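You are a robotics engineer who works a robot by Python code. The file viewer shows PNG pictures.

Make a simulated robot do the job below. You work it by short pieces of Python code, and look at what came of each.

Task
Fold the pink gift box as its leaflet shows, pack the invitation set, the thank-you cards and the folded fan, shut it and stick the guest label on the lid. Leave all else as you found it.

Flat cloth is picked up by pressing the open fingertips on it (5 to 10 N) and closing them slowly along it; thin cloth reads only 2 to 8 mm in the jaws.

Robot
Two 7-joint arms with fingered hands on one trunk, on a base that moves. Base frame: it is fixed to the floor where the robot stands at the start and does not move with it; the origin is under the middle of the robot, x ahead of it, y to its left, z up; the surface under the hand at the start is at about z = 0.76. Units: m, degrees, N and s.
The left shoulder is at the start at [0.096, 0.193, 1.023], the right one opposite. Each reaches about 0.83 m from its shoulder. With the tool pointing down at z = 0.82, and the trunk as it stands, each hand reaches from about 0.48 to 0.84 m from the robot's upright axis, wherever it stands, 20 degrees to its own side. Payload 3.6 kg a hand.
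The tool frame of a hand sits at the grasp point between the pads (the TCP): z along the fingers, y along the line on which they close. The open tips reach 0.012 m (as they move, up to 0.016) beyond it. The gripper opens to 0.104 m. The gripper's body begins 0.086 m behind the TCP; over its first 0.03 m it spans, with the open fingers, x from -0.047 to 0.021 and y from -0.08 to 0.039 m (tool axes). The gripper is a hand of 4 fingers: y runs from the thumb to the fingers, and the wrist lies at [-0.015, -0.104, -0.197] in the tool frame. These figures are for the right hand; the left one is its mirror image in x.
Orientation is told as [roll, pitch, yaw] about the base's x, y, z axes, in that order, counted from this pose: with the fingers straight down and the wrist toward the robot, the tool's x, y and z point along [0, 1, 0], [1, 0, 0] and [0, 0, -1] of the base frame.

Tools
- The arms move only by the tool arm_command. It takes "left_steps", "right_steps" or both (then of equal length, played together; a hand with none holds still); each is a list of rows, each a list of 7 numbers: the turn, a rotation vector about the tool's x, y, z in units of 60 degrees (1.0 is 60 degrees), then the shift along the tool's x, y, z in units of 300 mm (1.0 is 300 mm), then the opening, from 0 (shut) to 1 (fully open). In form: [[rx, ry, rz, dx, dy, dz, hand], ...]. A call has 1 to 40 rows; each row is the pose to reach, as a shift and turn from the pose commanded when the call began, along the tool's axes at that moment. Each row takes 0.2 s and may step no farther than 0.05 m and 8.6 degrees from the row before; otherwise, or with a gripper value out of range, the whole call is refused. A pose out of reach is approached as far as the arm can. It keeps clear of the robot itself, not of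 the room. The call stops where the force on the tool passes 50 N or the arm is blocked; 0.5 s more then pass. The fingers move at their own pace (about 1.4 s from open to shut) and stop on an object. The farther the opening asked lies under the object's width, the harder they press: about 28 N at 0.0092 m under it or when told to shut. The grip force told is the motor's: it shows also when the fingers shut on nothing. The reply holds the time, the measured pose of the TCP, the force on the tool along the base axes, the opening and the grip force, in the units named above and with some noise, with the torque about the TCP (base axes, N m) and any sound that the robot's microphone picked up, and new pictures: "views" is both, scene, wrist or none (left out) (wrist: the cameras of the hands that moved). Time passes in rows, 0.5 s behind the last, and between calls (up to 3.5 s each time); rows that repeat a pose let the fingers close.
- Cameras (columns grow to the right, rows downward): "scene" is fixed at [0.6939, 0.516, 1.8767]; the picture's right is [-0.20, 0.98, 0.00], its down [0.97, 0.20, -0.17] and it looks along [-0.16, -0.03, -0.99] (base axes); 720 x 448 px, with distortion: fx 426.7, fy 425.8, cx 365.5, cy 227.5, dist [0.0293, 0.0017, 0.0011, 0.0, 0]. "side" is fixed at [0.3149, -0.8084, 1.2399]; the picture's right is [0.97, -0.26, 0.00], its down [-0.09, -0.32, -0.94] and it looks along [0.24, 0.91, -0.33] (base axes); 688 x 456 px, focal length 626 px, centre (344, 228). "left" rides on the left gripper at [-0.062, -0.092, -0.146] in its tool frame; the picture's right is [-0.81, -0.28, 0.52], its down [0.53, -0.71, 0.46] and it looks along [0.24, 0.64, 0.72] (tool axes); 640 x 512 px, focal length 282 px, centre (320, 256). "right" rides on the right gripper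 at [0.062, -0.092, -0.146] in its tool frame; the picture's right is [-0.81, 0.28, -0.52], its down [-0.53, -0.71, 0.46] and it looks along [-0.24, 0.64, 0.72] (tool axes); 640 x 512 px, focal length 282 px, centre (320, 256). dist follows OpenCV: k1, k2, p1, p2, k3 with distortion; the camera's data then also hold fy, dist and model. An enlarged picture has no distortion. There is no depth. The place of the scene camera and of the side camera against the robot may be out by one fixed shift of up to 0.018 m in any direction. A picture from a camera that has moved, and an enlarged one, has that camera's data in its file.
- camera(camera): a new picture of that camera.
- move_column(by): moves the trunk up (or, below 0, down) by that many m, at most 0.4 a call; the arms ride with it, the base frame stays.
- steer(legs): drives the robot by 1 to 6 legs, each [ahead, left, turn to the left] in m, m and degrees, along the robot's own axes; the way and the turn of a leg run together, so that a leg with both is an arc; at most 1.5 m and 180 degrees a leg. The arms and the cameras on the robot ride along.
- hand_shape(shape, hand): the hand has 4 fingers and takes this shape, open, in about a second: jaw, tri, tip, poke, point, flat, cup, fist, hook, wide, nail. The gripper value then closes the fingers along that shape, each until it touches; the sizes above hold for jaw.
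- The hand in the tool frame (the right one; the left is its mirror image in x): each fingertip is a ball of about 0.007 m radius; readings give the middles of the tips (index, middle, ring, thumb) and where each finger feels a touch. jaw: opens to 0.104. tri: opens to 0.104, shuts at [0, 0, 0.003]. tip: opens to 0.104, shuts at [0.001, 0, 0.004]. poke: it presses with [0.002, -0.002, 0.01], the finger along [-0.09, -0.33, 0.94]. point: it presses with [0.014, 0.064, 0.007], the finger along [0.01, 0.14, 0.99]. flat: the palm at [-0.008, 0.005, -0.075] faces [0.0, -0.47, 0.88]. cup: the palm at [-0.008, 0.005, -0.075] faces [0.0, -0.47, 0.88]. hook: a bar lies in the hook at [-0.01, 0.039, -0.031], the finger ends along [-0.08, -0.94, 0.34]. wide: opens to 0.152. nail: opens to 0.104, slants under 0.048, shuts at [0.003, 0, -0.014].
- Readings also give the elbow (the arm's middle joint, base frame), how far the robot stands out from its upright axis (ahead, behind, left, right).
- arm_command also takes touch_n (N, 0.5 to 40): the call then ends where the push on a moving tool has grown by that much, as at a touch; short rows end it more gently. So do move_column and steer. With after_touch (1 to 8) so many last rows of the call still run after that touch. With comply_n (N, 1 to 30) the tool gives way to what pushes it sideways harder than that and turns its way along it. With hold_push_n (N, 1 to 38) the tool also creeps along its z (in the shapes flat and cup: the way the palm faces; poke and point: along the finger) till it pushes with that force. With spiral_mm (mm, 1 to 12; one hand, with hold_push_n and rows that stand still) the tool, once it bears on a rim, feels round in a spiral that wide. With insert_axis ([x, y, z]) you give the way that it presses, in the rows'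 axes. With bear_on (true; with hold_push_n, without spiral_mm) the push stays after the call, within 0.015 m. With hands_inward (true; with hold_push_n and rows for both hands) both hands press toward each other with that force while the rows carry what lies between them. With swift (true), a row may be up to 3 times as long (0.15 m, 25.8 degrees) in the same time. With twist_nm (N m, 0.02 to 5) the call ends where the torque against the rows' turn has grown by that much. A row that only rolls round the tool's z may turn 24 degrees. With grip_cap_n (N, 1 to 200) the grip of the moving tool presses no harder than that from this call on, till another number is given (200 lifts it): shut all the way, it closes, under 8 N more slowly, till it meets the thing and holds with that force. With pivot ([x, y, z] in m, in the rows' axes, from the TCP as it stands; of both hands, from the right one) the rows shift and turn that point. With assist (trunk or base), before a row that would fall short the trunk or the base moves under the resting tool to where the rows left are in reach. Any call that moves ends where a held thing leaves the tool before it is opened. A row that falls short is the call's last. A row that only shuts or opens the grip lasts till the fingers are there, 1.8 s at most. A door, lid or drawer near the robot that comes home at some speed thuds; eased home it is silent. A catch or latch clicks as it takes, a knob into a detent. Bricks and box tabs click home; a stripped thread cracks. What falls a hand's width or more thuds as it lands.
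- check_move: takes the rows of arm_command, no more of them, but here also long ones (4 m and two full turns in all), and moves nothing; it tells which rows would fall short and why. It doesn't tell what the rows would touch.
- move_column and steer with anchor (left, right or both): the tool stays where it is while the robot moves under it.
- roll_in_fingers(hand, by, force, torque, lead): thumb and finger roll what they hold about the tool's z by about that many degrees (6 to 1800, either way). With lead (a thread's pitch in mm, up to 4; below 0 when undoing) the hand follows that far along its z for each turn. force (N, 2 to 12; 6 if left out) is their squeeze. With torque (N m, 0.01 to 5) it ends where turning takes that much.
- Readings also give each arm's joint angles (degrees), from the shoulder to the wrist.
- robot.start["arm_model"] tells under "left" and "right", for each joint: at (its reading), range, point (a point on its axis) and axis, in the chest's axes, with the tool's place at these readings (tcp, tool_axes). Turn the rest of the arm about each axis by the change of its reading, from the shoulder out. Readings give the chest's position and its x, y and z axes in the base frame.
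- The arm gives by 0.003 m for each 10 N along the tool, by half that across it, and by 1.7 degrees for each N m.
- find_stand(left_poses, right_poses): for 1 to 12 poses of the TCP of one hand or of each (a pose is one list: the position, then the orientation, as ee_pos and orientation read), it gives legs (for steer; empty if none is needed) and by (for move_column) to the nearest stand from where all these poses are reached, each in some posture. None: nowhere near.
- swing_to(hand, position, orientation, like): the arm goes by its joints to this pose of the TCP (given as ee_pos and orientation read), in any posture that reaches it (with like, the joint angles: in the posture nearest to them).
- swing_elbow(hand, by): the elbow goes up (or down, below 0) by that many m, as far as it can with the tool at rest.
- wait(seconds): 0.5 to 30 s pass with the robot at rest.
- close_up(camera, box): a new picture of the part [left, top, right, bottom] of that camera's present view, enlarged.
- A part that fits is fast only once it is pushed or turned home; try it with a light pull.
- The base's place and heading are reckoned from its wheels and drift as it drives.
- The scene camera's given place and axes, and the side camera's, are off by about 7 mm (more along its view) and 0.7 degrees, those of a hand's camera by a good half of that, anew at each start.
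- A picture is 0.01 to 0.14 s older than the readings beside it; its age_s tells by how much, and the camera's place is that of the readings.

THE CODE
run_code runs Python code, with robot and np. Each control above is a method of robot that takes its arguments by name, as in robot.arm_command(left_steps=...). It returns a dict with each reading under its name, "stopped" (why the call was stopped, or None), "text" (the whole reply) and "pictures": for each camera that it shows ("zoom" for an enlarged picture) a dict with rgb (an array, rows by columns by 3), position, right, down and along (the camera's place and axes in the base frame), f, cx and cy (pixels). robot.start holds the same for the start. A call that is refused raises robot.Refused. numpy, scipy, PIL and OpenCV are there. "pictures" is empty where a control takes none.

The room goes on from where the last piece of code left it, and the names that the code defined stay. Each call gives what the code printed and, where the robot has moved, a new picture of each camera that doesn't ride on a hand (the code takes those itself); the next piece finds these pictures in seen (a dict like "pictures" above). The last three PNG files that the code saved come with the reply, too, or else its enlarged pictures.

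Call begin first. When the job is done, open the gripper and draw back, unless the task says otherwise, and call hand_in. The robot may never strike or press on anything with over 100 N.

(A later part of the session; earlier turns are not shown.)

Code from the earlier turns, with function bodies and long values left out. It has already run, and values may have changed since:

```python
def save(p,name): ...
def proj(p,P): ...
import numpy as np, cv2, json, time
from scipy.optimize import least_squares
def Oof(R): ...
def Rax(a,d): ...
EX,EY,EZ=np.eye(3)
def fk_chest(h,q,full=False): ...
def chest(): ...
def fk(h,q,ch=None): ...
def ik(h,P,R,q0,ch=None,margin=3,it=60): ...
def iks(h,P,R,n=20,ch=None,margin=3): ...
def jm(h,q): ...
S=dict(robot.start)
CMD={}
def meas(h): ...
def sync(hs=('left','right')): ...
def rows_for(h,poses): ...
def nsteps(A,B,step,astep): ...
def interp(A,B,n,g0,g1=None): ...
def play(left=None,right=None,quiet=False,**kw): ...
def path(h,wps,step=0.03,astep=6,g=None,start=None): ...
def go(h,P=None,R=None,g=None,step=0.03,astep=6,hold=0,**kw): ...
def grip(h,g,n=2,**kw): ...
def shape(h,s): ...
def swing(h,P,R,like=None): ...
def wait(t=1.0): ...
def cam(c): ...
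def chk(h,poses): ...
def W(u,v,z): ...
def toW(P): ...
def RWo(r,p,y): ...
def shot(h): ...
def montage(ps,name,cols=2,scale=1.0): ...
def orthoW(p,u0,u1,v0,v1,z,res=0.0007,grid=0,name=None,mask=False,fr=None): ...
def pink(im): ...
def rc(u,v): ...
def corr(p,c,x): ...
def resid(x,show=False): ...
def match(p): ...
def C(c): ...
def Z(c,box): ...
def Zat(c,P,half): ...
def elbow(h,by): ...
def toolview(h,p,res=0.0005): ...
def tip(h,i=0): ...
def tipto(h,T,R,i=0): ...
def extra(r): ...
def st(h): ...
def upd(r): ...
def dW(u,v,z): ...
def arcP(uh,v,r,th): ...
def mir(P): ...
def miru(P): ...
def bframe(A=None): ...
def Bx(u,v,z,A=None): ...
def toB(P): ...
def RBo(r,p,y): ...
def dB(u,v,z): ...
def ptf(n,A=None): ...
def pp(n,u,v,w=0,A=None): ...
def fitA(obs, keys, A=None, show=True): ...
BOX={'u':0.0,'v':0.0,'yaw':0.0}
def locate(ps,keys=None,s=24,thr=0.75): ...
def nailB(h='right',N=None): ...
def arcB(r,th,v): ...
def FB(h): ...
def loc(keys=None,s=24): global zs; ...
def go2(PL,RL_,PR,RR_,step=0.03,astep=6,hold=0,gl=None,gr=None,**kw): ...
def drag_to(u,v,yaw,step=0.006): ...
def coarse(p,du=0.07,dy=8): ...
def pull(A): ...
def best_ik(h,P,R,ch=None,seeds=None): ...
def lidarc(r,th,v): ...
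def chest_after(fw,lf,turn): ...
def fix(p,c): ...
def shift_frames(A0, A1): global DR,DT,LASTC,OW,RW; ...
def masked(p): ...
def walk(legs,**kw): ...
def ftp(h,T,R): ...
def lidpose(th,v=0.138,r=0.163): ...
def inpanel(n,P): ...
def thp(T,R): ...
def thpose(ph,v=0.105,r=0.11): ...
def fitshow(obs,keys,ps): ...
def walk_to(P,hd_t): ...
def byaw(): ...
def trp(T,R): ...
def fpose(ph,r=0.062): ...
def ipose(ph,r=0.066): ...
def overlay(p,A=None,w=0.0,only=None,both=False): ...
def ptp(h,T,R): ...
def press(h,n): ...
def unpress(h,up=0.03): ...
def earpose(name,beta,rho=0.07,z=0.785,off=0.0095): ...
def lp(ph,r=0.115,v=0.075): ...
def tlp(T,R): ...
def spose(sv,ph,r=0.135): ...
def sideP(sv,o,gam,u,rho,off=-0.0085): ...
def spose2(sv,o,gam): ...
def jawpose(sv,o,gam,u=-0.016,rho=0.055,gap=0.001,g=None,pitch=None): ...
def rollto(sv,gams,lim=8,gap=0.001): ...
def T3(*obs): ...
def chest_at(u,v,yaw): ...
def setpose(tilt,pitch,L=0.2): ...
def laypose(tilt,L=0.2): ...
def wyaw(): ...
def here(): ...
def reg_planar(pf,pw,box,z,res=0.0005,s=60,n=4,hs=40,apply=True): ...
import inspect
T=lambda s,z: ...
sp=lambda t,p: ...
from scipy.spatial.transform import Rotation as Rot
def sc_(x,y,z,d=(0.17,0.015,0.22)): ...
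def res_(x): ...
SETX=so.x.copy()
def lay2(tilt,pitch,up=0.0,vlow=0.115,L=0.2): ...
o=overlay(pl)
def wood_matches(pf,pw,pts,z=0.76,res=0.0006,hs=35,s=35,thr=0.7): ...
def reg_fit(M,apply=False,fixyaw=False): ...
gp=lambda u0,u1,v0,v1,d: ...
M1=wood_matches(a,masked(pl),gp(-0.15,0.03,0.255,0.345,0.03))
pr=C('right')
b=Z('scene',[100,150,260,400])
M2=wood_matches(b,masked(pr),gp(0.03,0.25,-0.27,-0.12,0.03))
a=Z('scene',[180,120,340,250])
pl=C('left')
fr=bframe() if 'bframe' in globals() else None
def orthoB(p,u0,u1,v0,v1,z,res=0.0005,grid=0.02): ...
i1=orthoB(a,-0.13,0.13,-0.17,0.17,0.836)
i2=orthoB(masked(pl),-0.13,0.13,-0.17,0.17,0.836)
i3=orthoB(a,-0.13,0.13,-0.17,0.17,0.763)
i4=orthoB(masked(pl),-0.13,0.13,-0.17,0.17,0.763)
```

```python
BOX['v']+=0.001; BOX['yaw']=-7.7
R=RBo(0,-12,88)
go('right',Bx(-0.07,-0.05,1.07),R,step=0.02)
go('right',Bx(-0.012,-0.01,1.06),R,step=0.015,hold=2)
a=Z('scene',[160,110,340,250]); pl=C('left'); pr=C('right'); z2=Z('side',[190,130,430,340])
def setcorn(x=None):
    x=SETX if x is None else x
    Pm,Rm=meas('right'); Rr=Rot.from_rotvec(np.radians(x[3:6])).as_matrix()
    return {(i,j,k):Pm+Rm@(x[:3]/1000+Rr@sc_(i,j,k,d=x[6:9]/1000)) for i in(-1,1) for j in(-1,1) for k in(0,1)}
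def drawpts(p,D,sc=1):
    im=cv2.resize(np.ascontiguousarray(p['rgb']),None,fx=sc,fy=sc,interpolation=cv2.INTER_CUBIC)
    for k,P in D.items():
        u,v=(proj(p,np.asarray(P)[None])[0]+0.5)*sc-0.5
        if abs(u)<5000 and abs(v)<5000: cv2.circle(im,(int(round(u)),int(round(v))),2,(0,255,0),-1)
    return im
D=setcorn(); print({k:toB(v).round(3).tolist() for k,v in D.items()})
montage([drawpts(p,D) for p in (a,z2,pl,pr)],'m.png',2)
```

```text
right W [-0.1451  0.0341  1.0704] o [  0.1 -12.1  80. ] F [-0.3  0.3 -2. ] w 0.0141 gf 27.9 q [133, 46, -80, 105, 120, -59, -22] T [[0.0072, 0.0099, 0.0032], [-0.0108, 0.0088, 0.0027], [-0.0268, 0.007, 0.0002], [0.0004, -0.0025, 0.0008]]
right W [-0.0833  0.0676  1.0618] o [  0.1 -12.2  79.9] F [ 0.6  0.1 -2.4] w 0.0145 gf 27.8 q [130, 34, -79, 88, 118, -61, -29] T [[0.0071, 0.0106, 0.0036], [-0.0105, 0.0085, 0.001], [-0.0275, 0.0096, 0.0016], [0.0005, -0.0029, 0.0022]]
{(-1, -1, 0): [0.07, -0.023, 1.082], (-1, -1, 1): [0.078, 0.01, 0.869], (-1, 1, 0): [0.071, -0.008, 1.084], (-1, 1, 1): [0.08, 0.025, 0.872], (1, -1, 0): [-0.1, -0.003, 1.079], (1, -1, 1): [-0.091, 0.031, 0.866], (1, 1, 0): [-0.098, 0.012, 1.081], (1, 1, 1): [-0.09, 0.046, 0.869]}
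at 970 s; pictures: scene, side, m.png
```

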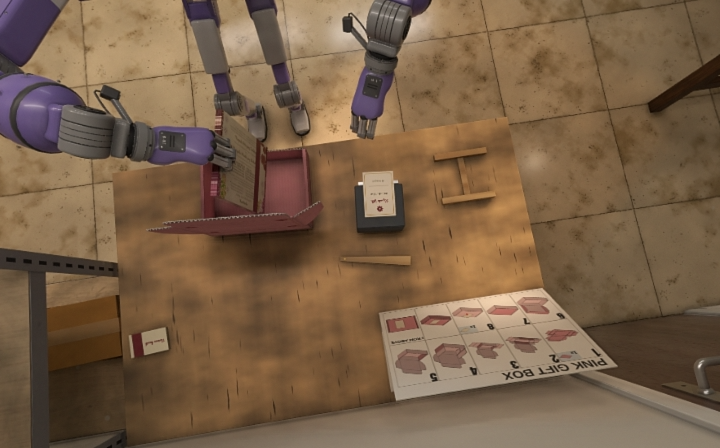

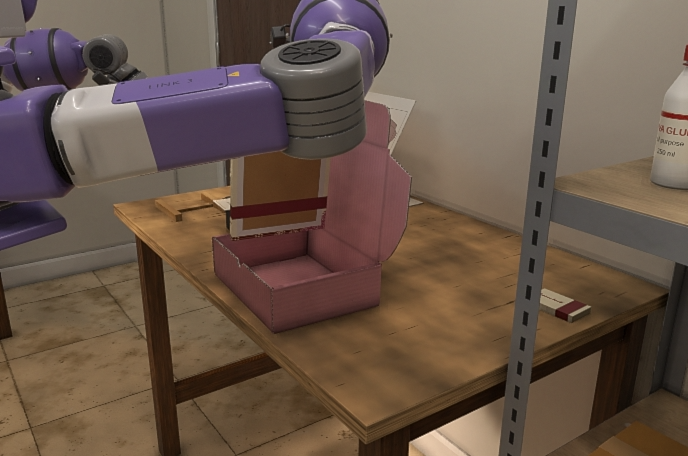

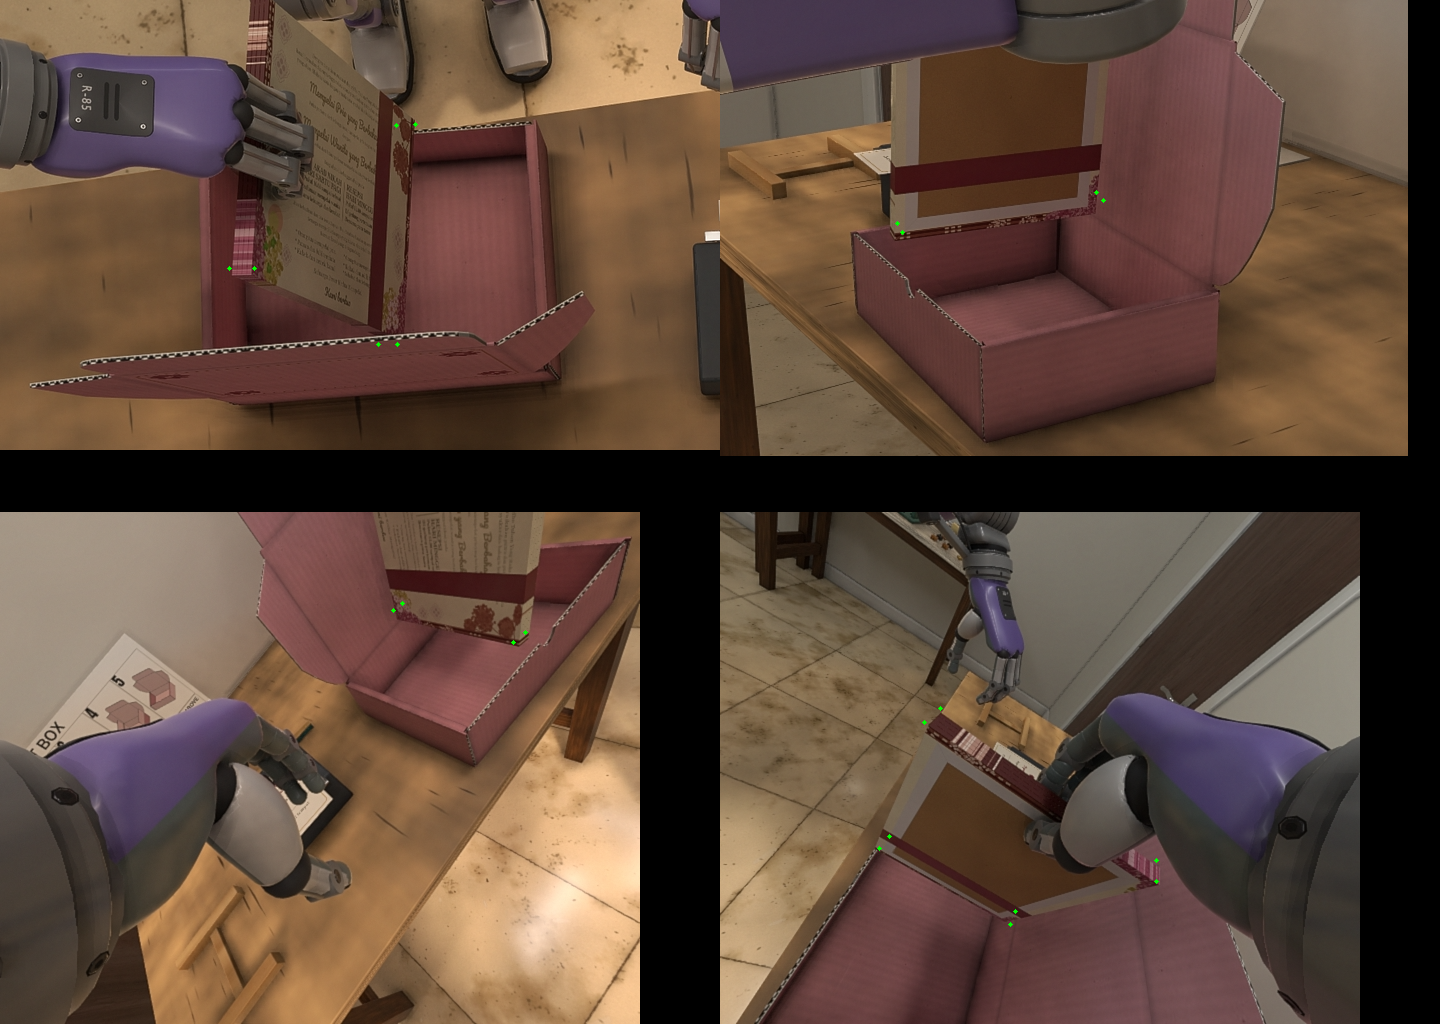

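```python
Pm,Rm=meas('right')
obs=[(a,(-1,-1,0),(232,275)),(a,(-1,1,0),(254,279)),(a,(1,1,1),(413,118)),(z2,(1,-1,1),(175,239)),(z2,(-1,-1,1),(377,212)),
(pl,(1,1,1),(518,134)),(pl,(-1,1,1),(398,105)),(pl,(1,-1,1),(530,124)),
(pr,(1,1,0),(220,202)),(pr,(1,-1,0),(207,215)),(pr,(1,-1,1),(159,336)),(pr,(-1,-1,1),(288,410)),(pr,(-1,-1,0),(437,372))]
so=least_squares(res_,SETX,loss='soft_l1'); print(so.x.round(1)); print(res_(so.x).reshape(-1,2).round(1).tolist())
SETX=so.x.copy(); D=setcorn(); print({k:toB(v).round(3).tolist() for k,v in D.items()})
print(chk('left',[(Bx(-0.03,0.16,0.90),RBo(0,0,-75),0.3),(Bx(-0.03,0.13,0.825),RBo(0,0,-90),0.3)]))
```

```text
[ -1.    4.9 -18.1   2.5   0.    2.9 171.6  13.  222.4]
[[0.8, 2.1], [-0.7, -2.5], [0.6, 2.7], [1.7, -0.6], [0.5, -1.1], [2.1, -0.9], [-1.3, 1.0], [0.1, 0.8], [0.3, -0.4], [-0.1, -0.5], [-4.9, 0.1], [-3.3, -0.3], [-0.7, 1.0]]
{(-1, -1, 0): [0.074, -0.022, 1.078], (-1, -1, 1): [0.075, 0.015, 0.859], (-1, 1, 0): [0.075, -0.01, 1.081], (-1, 1, 1): [0.076, 0.028, 0.861], (1, -1, 0): [-0.097, -0.007, 1.081], (1, -1, 1): [-0.096, 0.031, 0.861], (1, 1, 0): [-0.095, 0.006, 1.083], (1, 1, 1): [-0.095, 0.043, 0.863]}
every row is in reach
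left fingertips at the last pose, as now bent (base frame): [[0.418, 0.283, 0.822], [0.434, 0.288, 0.822], [0.451, 0.292, 0.826], [0.405, 0.349, 0.823]]
at 970 s; pictures: scene, side
```

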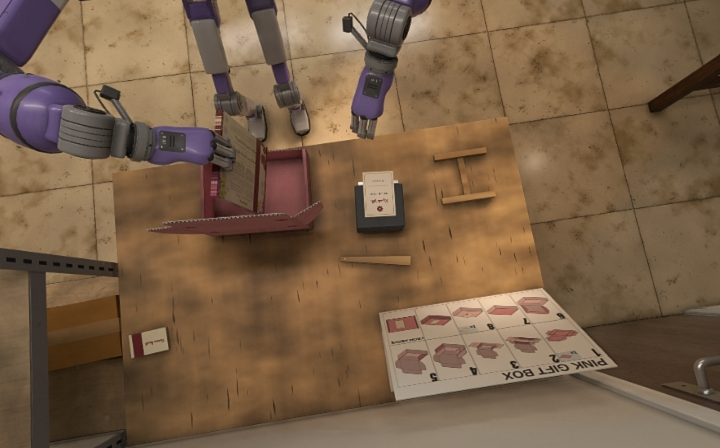

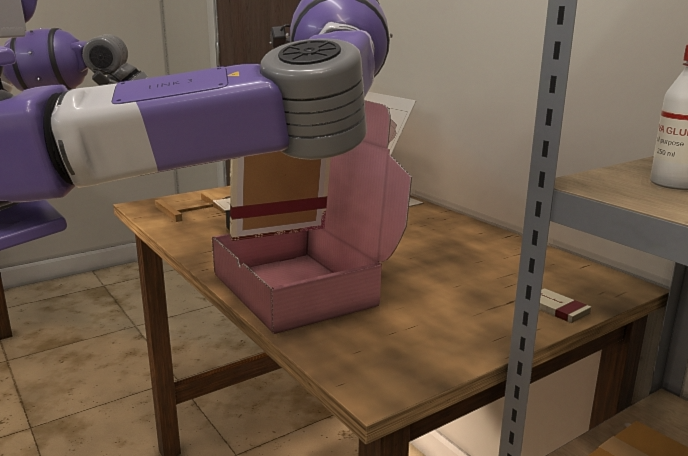

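```python
RL=RBo(0,0,-90)
go('left',Bx(-0.04,0.18,0.92),RBo(0,0,-75),g=0.3)
go('left',Bx(-0.04,0.1295,0.87),RL)
go('left',Bx(-0.04,0.1295,0.826),RL,touch_n=3)
grip('left',0.0,n=3,grip_cap_n=10)
# pose of the right hand for a wanted set pose (low bottom edge at v,z; tilt), with extra pitch mismatch about the grip line
Rs=Rot.from_rotvec(np.radians(SETX[3:6])).as_matrix(); Ts=SETX[:3]/1000; DS=SETX[6:9]/1000
def layset(tilt,vlow,zlow,mis=0,u=0.002):
    Rset=RBo(0,tilt-90,90)
    O=Bx(u,vlow,zlow)-Rset@np.array([0,-DS[1]/2,DS[2]])
    Rt=Rset@Rs.T; Pt=O-Rt@Ts
    if mis:
        c=Pt+Rt@np.array([0,0.004,0.002]); Rm_=Rax(Rset[:,0],mis); Rt=Rm_@Rt; Pt=c+Rm_@(Pt-c)
    return Pt,Rt
def oB(R): 
    z=R[:,2]; return round(float(np.degrees(np.arcsin(-z[2]))),1)
for args in [(78,0.03,0.86),(75,0.03,0.775),(50,0.09,0.768),(30,0.112,0.764,15)]:
    P,R=layset(*args); print(args,toB(P).round(3),oB(R))
```

```text
left W [-0.0848  0.2598  0.9209] o [ -0.1   0.  -82.9] F [-0.  -0.8 -0.4] w 0.0315 gf 0.1 q [103, 55, -61, 91, 107, -78, -49] T None
left W [-0.0906  0.2093  0.8693] o [  0.2  -0.1 -98. ] F [0.5 0.6 0. ] w 0.0315 gf 0.0 q [100, 47, -65, 87, 107, -79, -62] T None
left W [-0.0903  0.2089  0.8274] o [  0.2  -0.1 -97.9] F [-0.2  0.4  0.3] w 0.0315 gf 0.0 q [96, 46, -66, 85, 105, -76, -64] T None
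left W [-0.0904  0.2089  0.8276] o [  0.3  -0.2 -98. ] F [0.2 0.4 0.4] w 0.0071 gf 10.0 q [96, 46, -66, 85, 105, -76, -65] T [[-0.0056, 0.0041, 0.0048], [0.0109, 0.0029, 0.0028], [0.0272, 0.0027, 0.0006], [-0.0003, -0.0058, 0.0029]]
(78, 0.03, 0.86) [ 0.001 -0.01   1.06 ] 75.5
(75, 0.03, 0.775) [ 0.001 -0.021  0.973] 72.5
(50, 0.09, 0.768) [ 0.001 -0.039  0.926] 47.5
(30, 0.112, 0.764, 15) [ 0.001 -0.064  0.869] 42.5
at 978 s; pictures: scene, side
```

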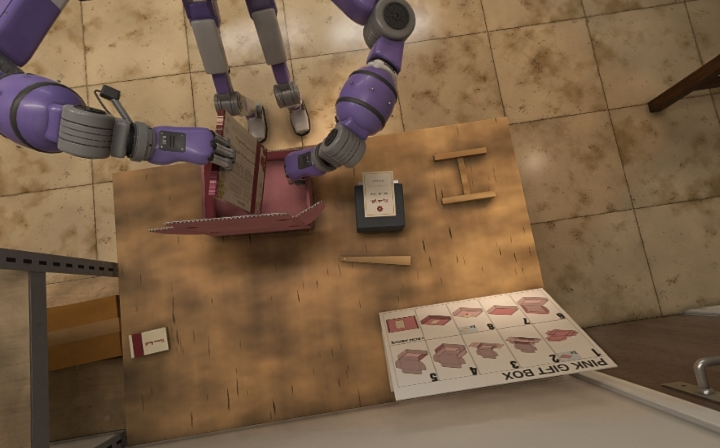

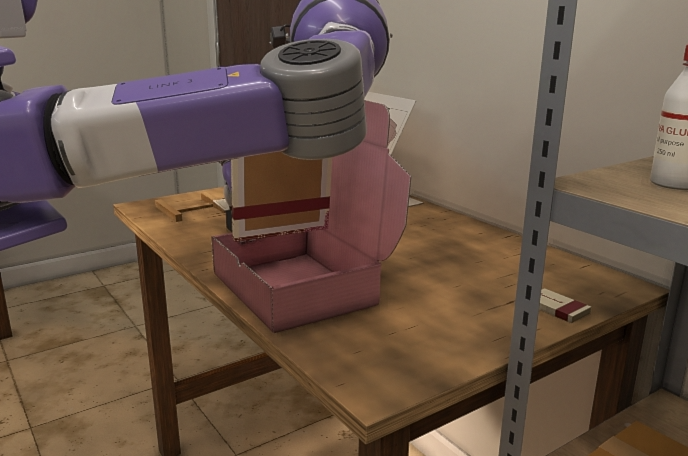

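```python
a=Z('scene',[180,120,340,250])
i1=orthoB(a,-0.13,0.13,-0.17,0.17,0.836,res=0.0004); i3=orthoB(a,-0.13,0.13,-0.17,0.17,0.76,res=0.0004)
montage([i1,i3],'m.png',2)
```

```text
at 978 s; pictures: m.png
```

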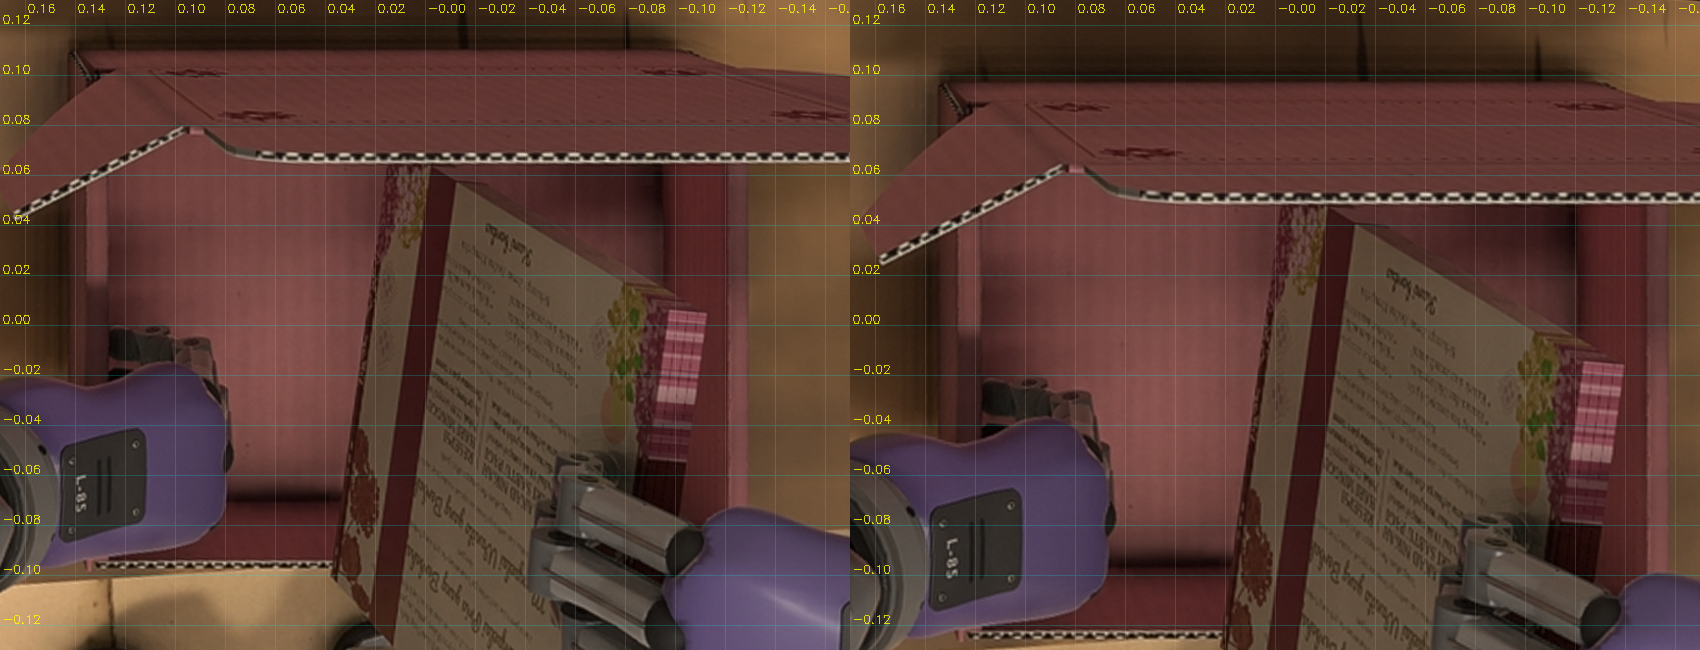

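```python
BOX['v']+=0.0025
P,R=layset(78,0.03,0.86); go('right',P,R,step=0.01,astep=3,hold=2)
P,R=layset(78,0.03,0.825); go('right',P,R,step=0.008,touch_n=2)
P,R=layset(74,0.04,0.785); go('right',P,R,step=0.008,touch_n=2)
st('left')
a=Z('scene',[160,110,340,250]); pl=C('left'); pr=C('right'); z2=Z('side',[190,130,430,340])
D=setcorn(); print({k:toB(v).round(3).tolist() for k,v in D.items()})
montage([drawpts(p,D) for p in (a,z2,pl,pr)],'m.png',2)
```

```text
right W [-0.0682  0.0657  1.0613] o [ -0.7 -14.7  85.3] F [-0.7 -0.1 -2.5] w 0.015 gf 28.0 q [127, 32, -76, 82, 122, -64, -39] T [[0.0077, 0.0102, 0.0015], [-0.0098, 0.0086, 0.002], [-0.0258, 0.007, -0.0002], [0.0012, -0.0026, 0.0007]]
right W [-0.068   0.0675  1.0267] o [ -0.7 -14.6  85.2] F [ 0.1 -0.  -2.6] w 0.015 gf 27.5 q [125, 33, -79, 84, 122, -60, -41] T [[0.0068, 0.0095, 0.0015], [-0.0097, 0.0094, 0.0011], [-0.0254, 0.0075, 0.0002], [0.0009, -0.0032, 0.0012]]
right W [-0.0673  0.0623  0.9841] o [ -1.2 -18.4  85.3] F [-0.3 -0.2 -2.9] w 0.0144 gf 28.1 q [117, 36, -78, 87, 121, -55, -46] T [[0.0044, 0.0112, 0.0023], [-0.0097, 0.0077, 0.0018], [-0.026, 0.0059, -0.0017], [-0.0004, -0.0026, 0.001]]
left W [-0.0904  0.2089  0.8274] o [  0.2  -0.2 -98. ] F [-0.7  0.2  0.2] w 0.0074 gf 10.3 q [97, 46, -67, 85, 106, -75, -65] T [[-0.0052, 0.0042, 0.0039], [0.0114, 0.0026, 0.0036], [0.0287, 0.0027, 0.0009], [-0.0001, -0.0062, 0.0026]]
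{(-1, -1, 0): [0.092, -0.022, 1.001], (-1, -1, 1): [0.093, 0.039, 0.788], (-1, 1, 0): [0.092, -0.01, 1.005], (-1, 1, 1): [0.093, 0.051, 0.791], (1, -1, 0): [-0.08, -0.022, 1.001], (1, -1, 1): [-0.079, 0.039, 0.787], (1, 1, 0): [-0.08, -0.009, 1.004], (1, 1, 1): [-0.079, 0.052, 0.79]}
at 983 s; pictures: scene, side, m.png
```

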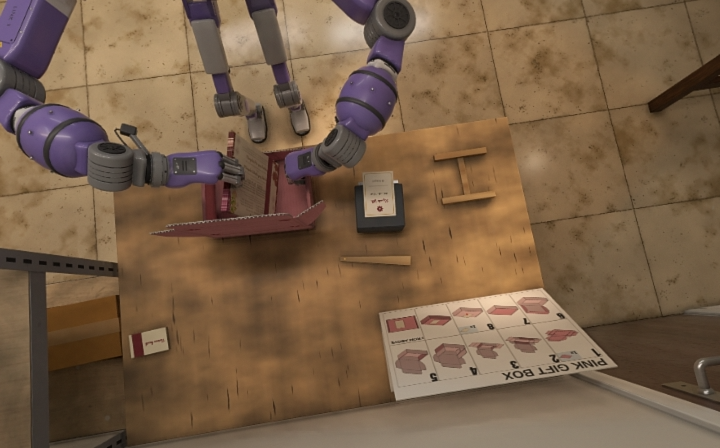

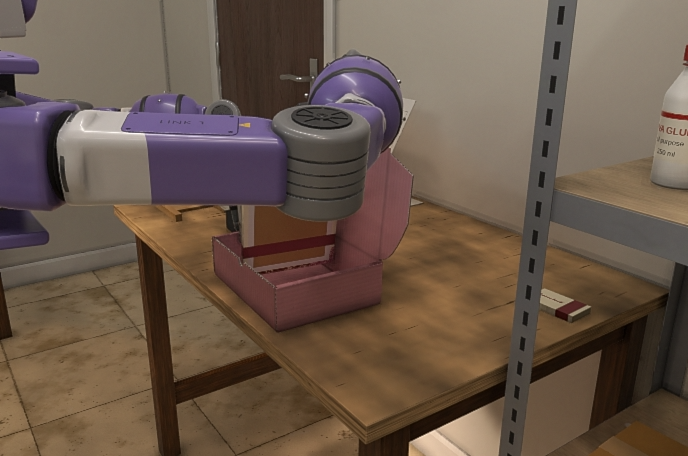

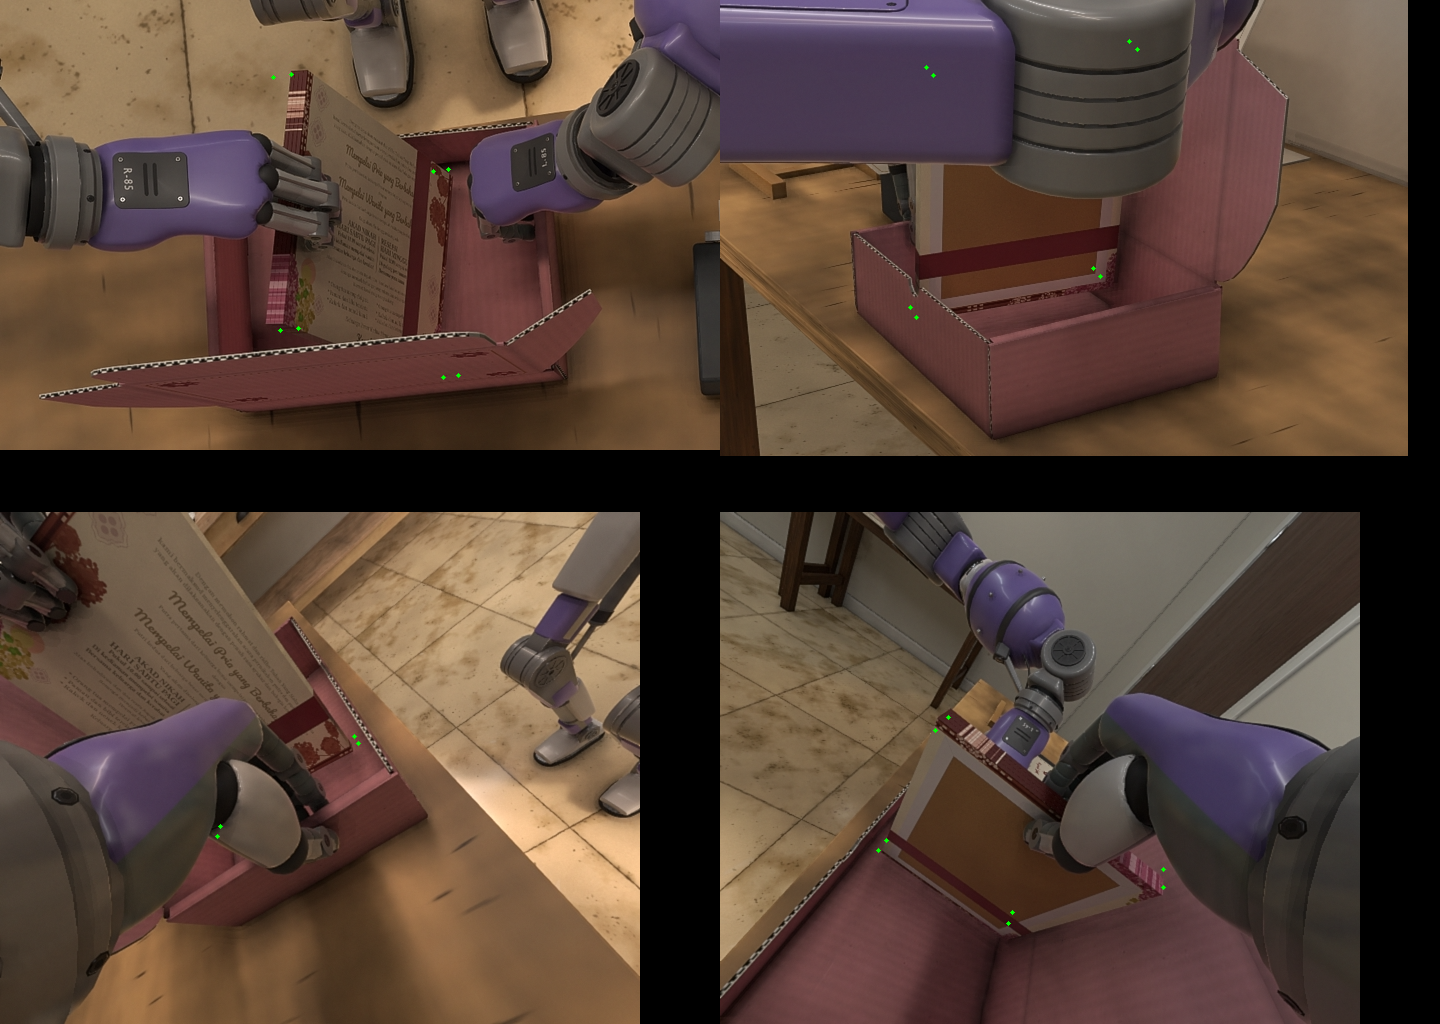

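```python
i1=orthoB(a,-0.13,0.13,-0.17,0.17,0.836,res=0.0004); i3=orthoB(a,-0.13,0.13,-0.17,0.17,0.76,res=0.0004)
montage([i1,i3],'m.png',2)
montage([cv2.resize(pr['rgb'][170:460,130:470],None,fx=2.5,fy=2.5,interpolation=cv2.INTER_CUBIC),cv2.resize(pl['rgb'][60:350,200:480],None,fx=2.5,fy=2.5,interpolation=cv2.INTER_CUBIC)],'m2.png',2)
print(toB(CMD['right'][0]),toB(meas('right')[0]))
```

```text
[ 0.0012 -0.014   0.9818] [ 0.0052 -0.0146  0.9841]
at 983 s; pictures: m.png, m2.png
```

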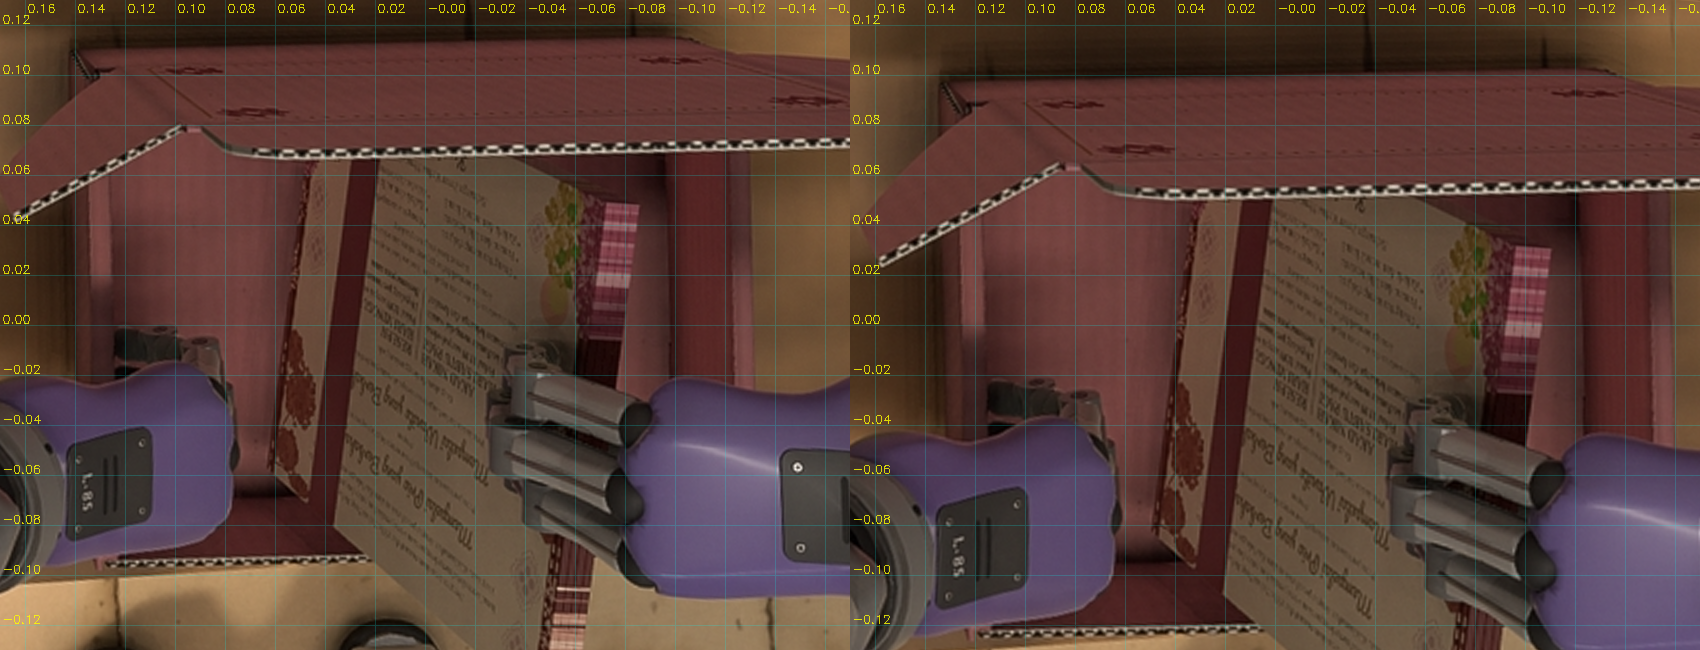

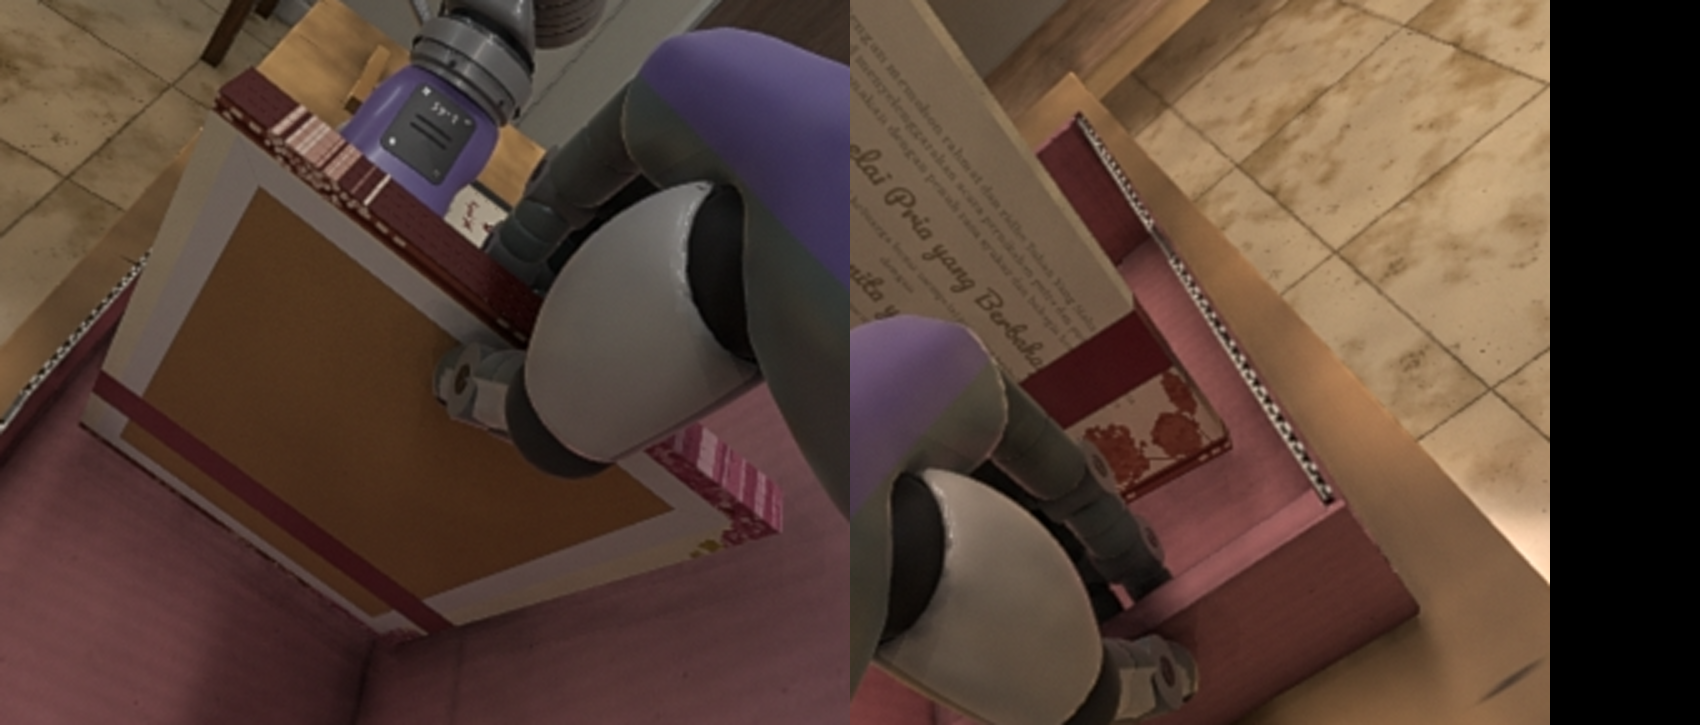

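```python
Pm,Rm=meas('right')
obs=[(pr,(1,-1,0),(215.6,214)),(pr,(1,1,0),(230,198)),(pr,(1,-1,1),(162,339.6)),(pr,(-1,-1,0),(442.8,383)),(pr,(-1,1,0),(440.8,364)),(pl,(1,1,1),(352.8,238)),
(a,(1,-1,0),(293,70)),(a,(1,1,0),(312,70)),(a,(-1,-1,0),(266,324)),(a,(-1,1,0),(286,324)),(a,(1,1,1),(452,175)),(z2,(-1,-1,1),(396,282))]
so=least_squares(lambda x:res_(np.r_[x,171,13.5,221]),SETX[:6],loss='soft_l1'); SETX=np.r_[so.x,171,13.5,221]; print(SETX.round(1)); print(res_(SETX).reshape(-1,2).round(1).tolist())
def rotbox(dyaw,pu,pv,du=0,dv=0):
    p0=toW(Bx(pu,pv,0)); BOX['yaw']+=dyaw; p1=toW(Bx(pu,pv,0)); d=toW(Bx(du,dv,0))-toW(Bx(0,0,0))
    BOX['u']+=p0[0]-p1[0]+d[0]; BOX['v']+=p0[1]-p1[1]+d[1]
rotbox(1.1,-0.04,0.13,0,0.0)
D=setcorn(); print({k:toB(v).round(3).tolist() for k,v in D.items()}); print(BOX['u'],BOX['v'],BOX['yaw'])
```

```text
[  3.2   6.5 -16.6   5.   -2.6   9.3 171.   13.5 221. ]
[[1.4, -5.3], [1.2, 0.6], [0.8, 1.2], [-2.8, -0.6], [0.1, -0.0], [0.8, 0.6], [-1.1, 1.5], [-1.8, 0.3], [0.3, -1.8], [-0.9, -2.1], [-0.2, 2.6], [-1.7, 1.1]]
{(-1, -1, 0): [0.083, -0.033, 1.002], (-1, -1, 1): [0.094, 0.017, 0.787], (-1, 1, 0): [0.084, -0.02, 1.005], (-1, 1, 1): [0.096, 0.03, 0.79], (1, -1, 0): [-0.087, -0.009, 0.999], (1, -1, 1): [-0.075, 0.042, 0.784], (1, 1, 0): [-0.085, 0.004, 1.002], (1, 1, 1): [-0.074, 0.055, 0.787]}
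-0.0679280428242723 0.0779513178318942 -6.6
at 983 s; pictures: none, as the robot has not moved
```

```python
Rs=Rot.from_rotvec(np.radians(SETX[3:6])).as_matrix(); Ts=SETX[:3]/1000; DS=SETX[6:9]/1000
sync('right')
P,R=layset(74,0.04,0.785,u=0.0); go('right',P,R,step=0.005,astep=2,hold=1)
P,R=layset(64,0.065,0.772,u=0.0); go('right',P,R,step=0.008,astep=3,hold=3)
print(toB(CMD['right'][0]),toB(meas('right')[0]),S['right_mean force'],S['right_moment'])
a=Z('scene',[160,110,340,250]); pl=C('left'); pr=C('right'); z2=Z('side',[190,130,430,340])
D=setcorn(); print({k:toB(v).round(3).tolist() for k,v in D.items()})
montage([drawpts(p,D) for p in (a,z2,pl,pr)],'m.png',2)
```

```text
right W [-0.0698  0.0639  0.9792] o [ -0.4 -21.3  93.2] F [-0.  -0.3 -1.6] w 0.0143 gf 28.3 q [114, 32, -74, 79, 127, -64, -57] T [[0.005, 0.011, 0.0034], [-0.0104, 0.0076, 0.0021], [-0.0265, 0.0056, -0.0014], [0.0001, -0.002, 0.0008]]
right W [-0.0709  0.0556  0.9556] o [ -2.4 -30.9  94.3] F [-0.1 -1.  -2.7] w 0.0138 gf 27.5 q [104, 36, -68, 80, 132, -60, -68] T [[0.0071, 0.0105, 0.0024], [-0.0112, 0.009, 0.0024], [-0.0273, 0.0076, 0.0006], [-0.0009, -0.0034, 0.002]]
[ 0.0033 -0.0223  0.9561] [-0.0004 -0.0226  0.9556] [-0.08, -0.12, -2.09] [-0.09, -0.04, 0.04]
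{(-1, -1, 0): [0.082, -0.032, 0.97], (-1, -1, 1): [0.081, 0.065, 0.771], (-1, 1, 0): [0.082, -0.02, 0.976], (-1, 1, 1): [0.081, 0.077, 0.777], (1, -1, 0): [-0.089, -0.033, 0.97], (1, -1, 1): [-0.09, 0.064, 0.772], (1, 1, 0): [-0.089, -0.02, 0.976], (1, 1, 1): [-0.09, 0.077, 0.778]}
at 987 s; pictures: scene, side, m.png
```

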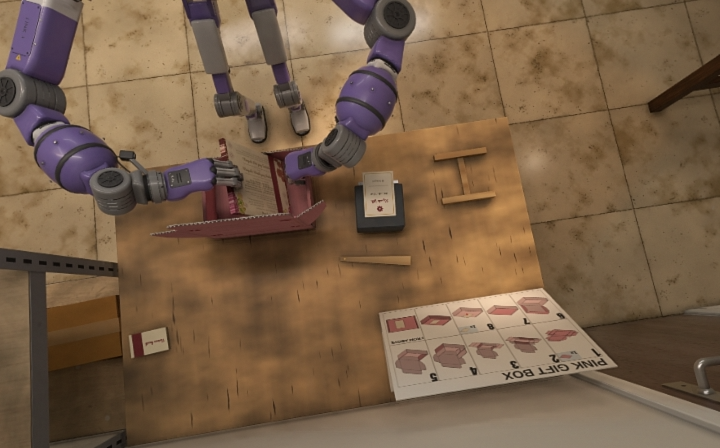

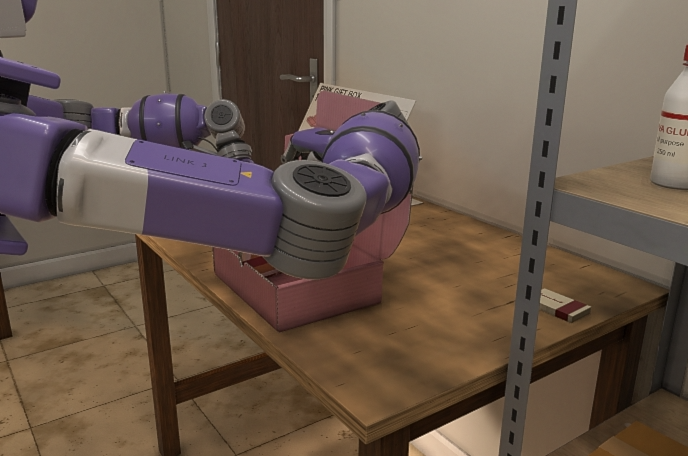

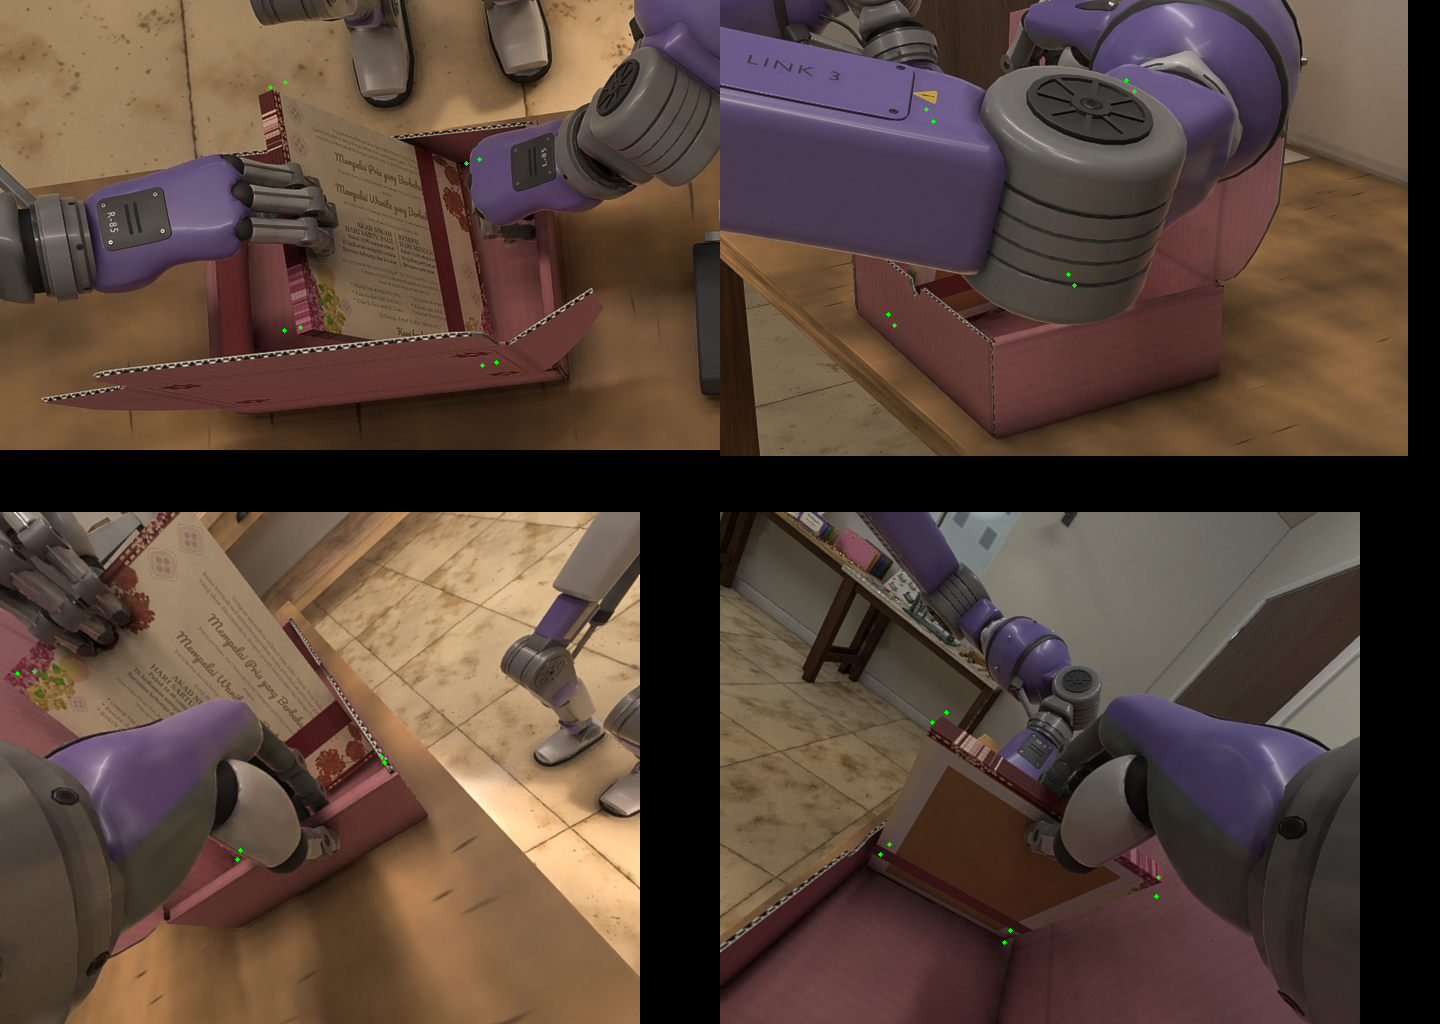

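```python
Pm,Rm=meas('right')
obs=[(pr,(1,-1,0),(208,216)),(pr,(1,1,0),(222,204)),(pr,(1,-1,1),(152,350)),(pr,(-1,-1,1),(290,425)),(pr,(-1,-1,0),(441,371)),(pl,(1,1,1),(368,253)),
(a,(1,-1,0),(258,96)),(a,(1,1,0),(275,89)),(a,(-1,-1,0),(296,332))]
so=least_squares(lambda x:res_(np.r_[x,171,13.5,221]),SETX[:6],loss='soft_l1'); SETX=np.r_[so.x,171,13.5,221]; print(SETX.round(1)); print(res_(SETX).reshape(-1,2).round(1).tolist())
D=setcorn(); print({k:toB(v).round(3).tolist() for k,v in D.items()})
i1=orthoB(a,-0.13,0.13,-0.17,0.17,0.836,res=0.0004); i3=orthoB(a,-0.13,0.13,-0.17,0.17,0.77,res=0.0004)
montage([i1,i3],'m.png',2)
```

```text
[  0.4   7.6 -18.4   6.2  -2.    3.  171.   13.5 221. ]
[[1.0, 2.3], [0.0, 1.8], [1.7, 2.0], [-0.9, -0.5], [1.2, -0.1], [10.1, -8.8], [1.5, -1.5], [-0.6, -1.4], [-0.5, -0.5]]
{(-1, -1, 0): [0.085, -0.023, 0.976], (-1, -1, 1): [0.083, 0.071, 0.776], (-1, 1, 0): [0.083, -0.01, 0.982], (-1, 1, 1): [0.082, 0.083, 0.781], (1, -1, 0): [-0.085, -0.041, 0.969], (1, -1, 1): [-0.087, 0.053, 0.769], (1, 1, 0): [-0.087, -0.029, 0.974], (1, 1, 1): [-0.088, 0.065, 0.774]}
at 987 s; pictures: m.png
```

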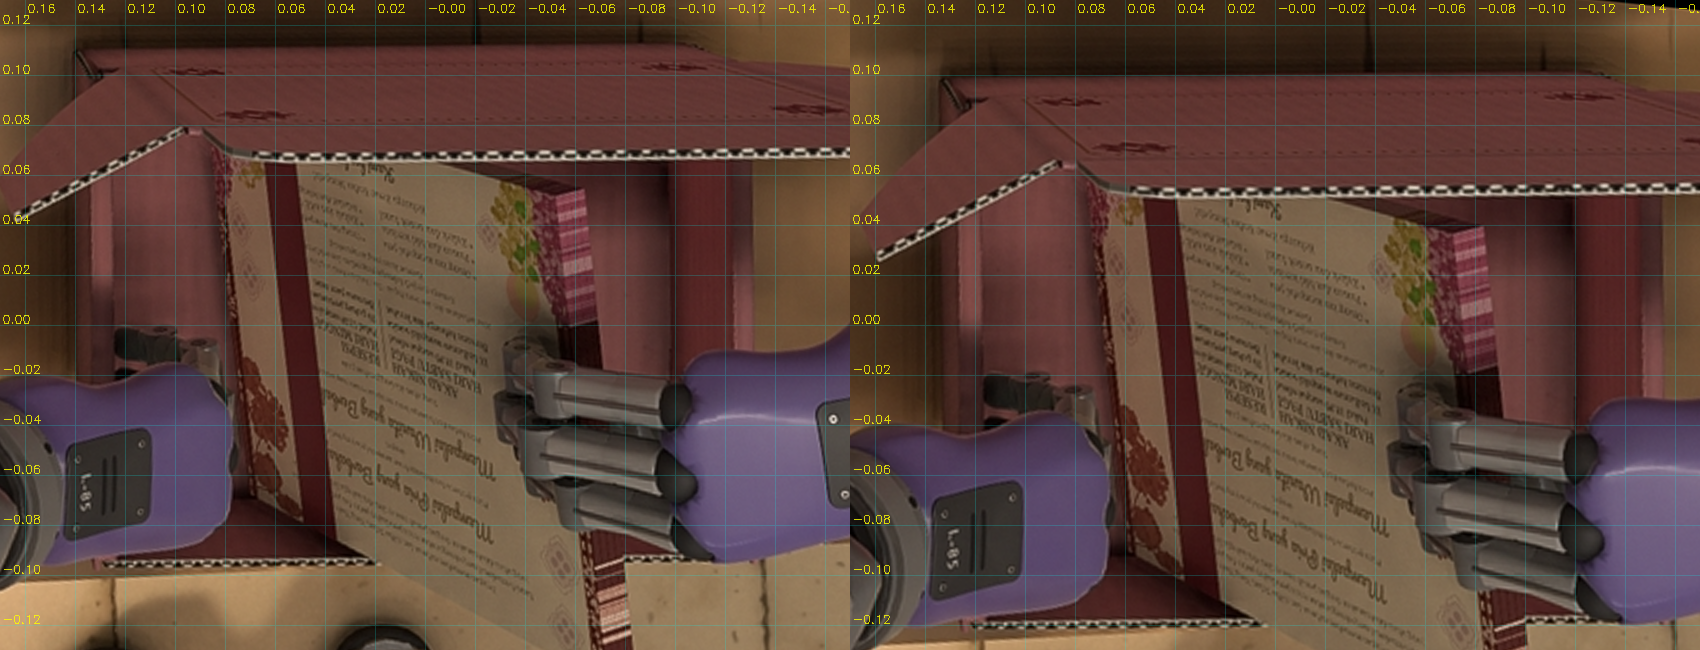

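```python
rotbox(0.3,-0.04,0.13)
Rs=Rot.from_rotvec(np.radians(SETX[3:6])).as_matrix(); Ts=SETX[:3]/1000
def show():
    global a,pl,pr
    print(toB(CMD['right'][0]),toB(meas('right')[0]),S['right_mean force'],S['right_moment'],S['left_mean force'])
    a=Z('scene',[160,110,340,250]); pl=C('left'); pr=C('right')
    D=setcorn(); 
    montage([drawpts(p,D) for p in (a,pl,pr)]+[orthoB(a,-0.13,0.13,-0.17,0.17,0.836)],'m.png',2)
P,R=layset(62,0.07,0.775,u=0.003); go('right',P,R,step=0.005,astep=2)
P,R=layset(48,0.10,0.773,u=0.003); go('right',P,R,step=0.006,astep=2.5,hold=3)
show()
```

```text
right W [-0.0696  0.0551  0.9524] o [  0.3 -34.3  87.3] F [-0.3  0.3 -2.3] w 0.0141 gf 28.3 q [102, 38, -68, 84, 134, -54, -66] T [[0.0074, 0.0101, 0.0017], [-0.0105, 0.0093, 0.0022], [-0.0272, 0.0084, -0.0003], [0.0002, -0.0035, 0.0023]]
right W [-0.0703  0.0425  0.9222] o [ -1.2 -48.4  88.1] F [-0.3 -0.4 -1.3] w 0.0136 gf 28.3 q [87, 38, -58, 80, 144, -56, -84] T [[0.0069, 0.0099, 0.0018], [-0.011, 0.0082, 0.0018], [-0.0269, 0.0072, -0.0006], [-0.0011, -0.003, 0.0015]]
[ 0.0031 -0.0343  0.9238] [ 0.0009 -0.0357  0.9222] [0.28, -0.82, -0.94] [-0.02, -0.06, -0.05] [-0.37, 0.41, -0.1]
at 990 s; pictures: scene, side, m.png
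```

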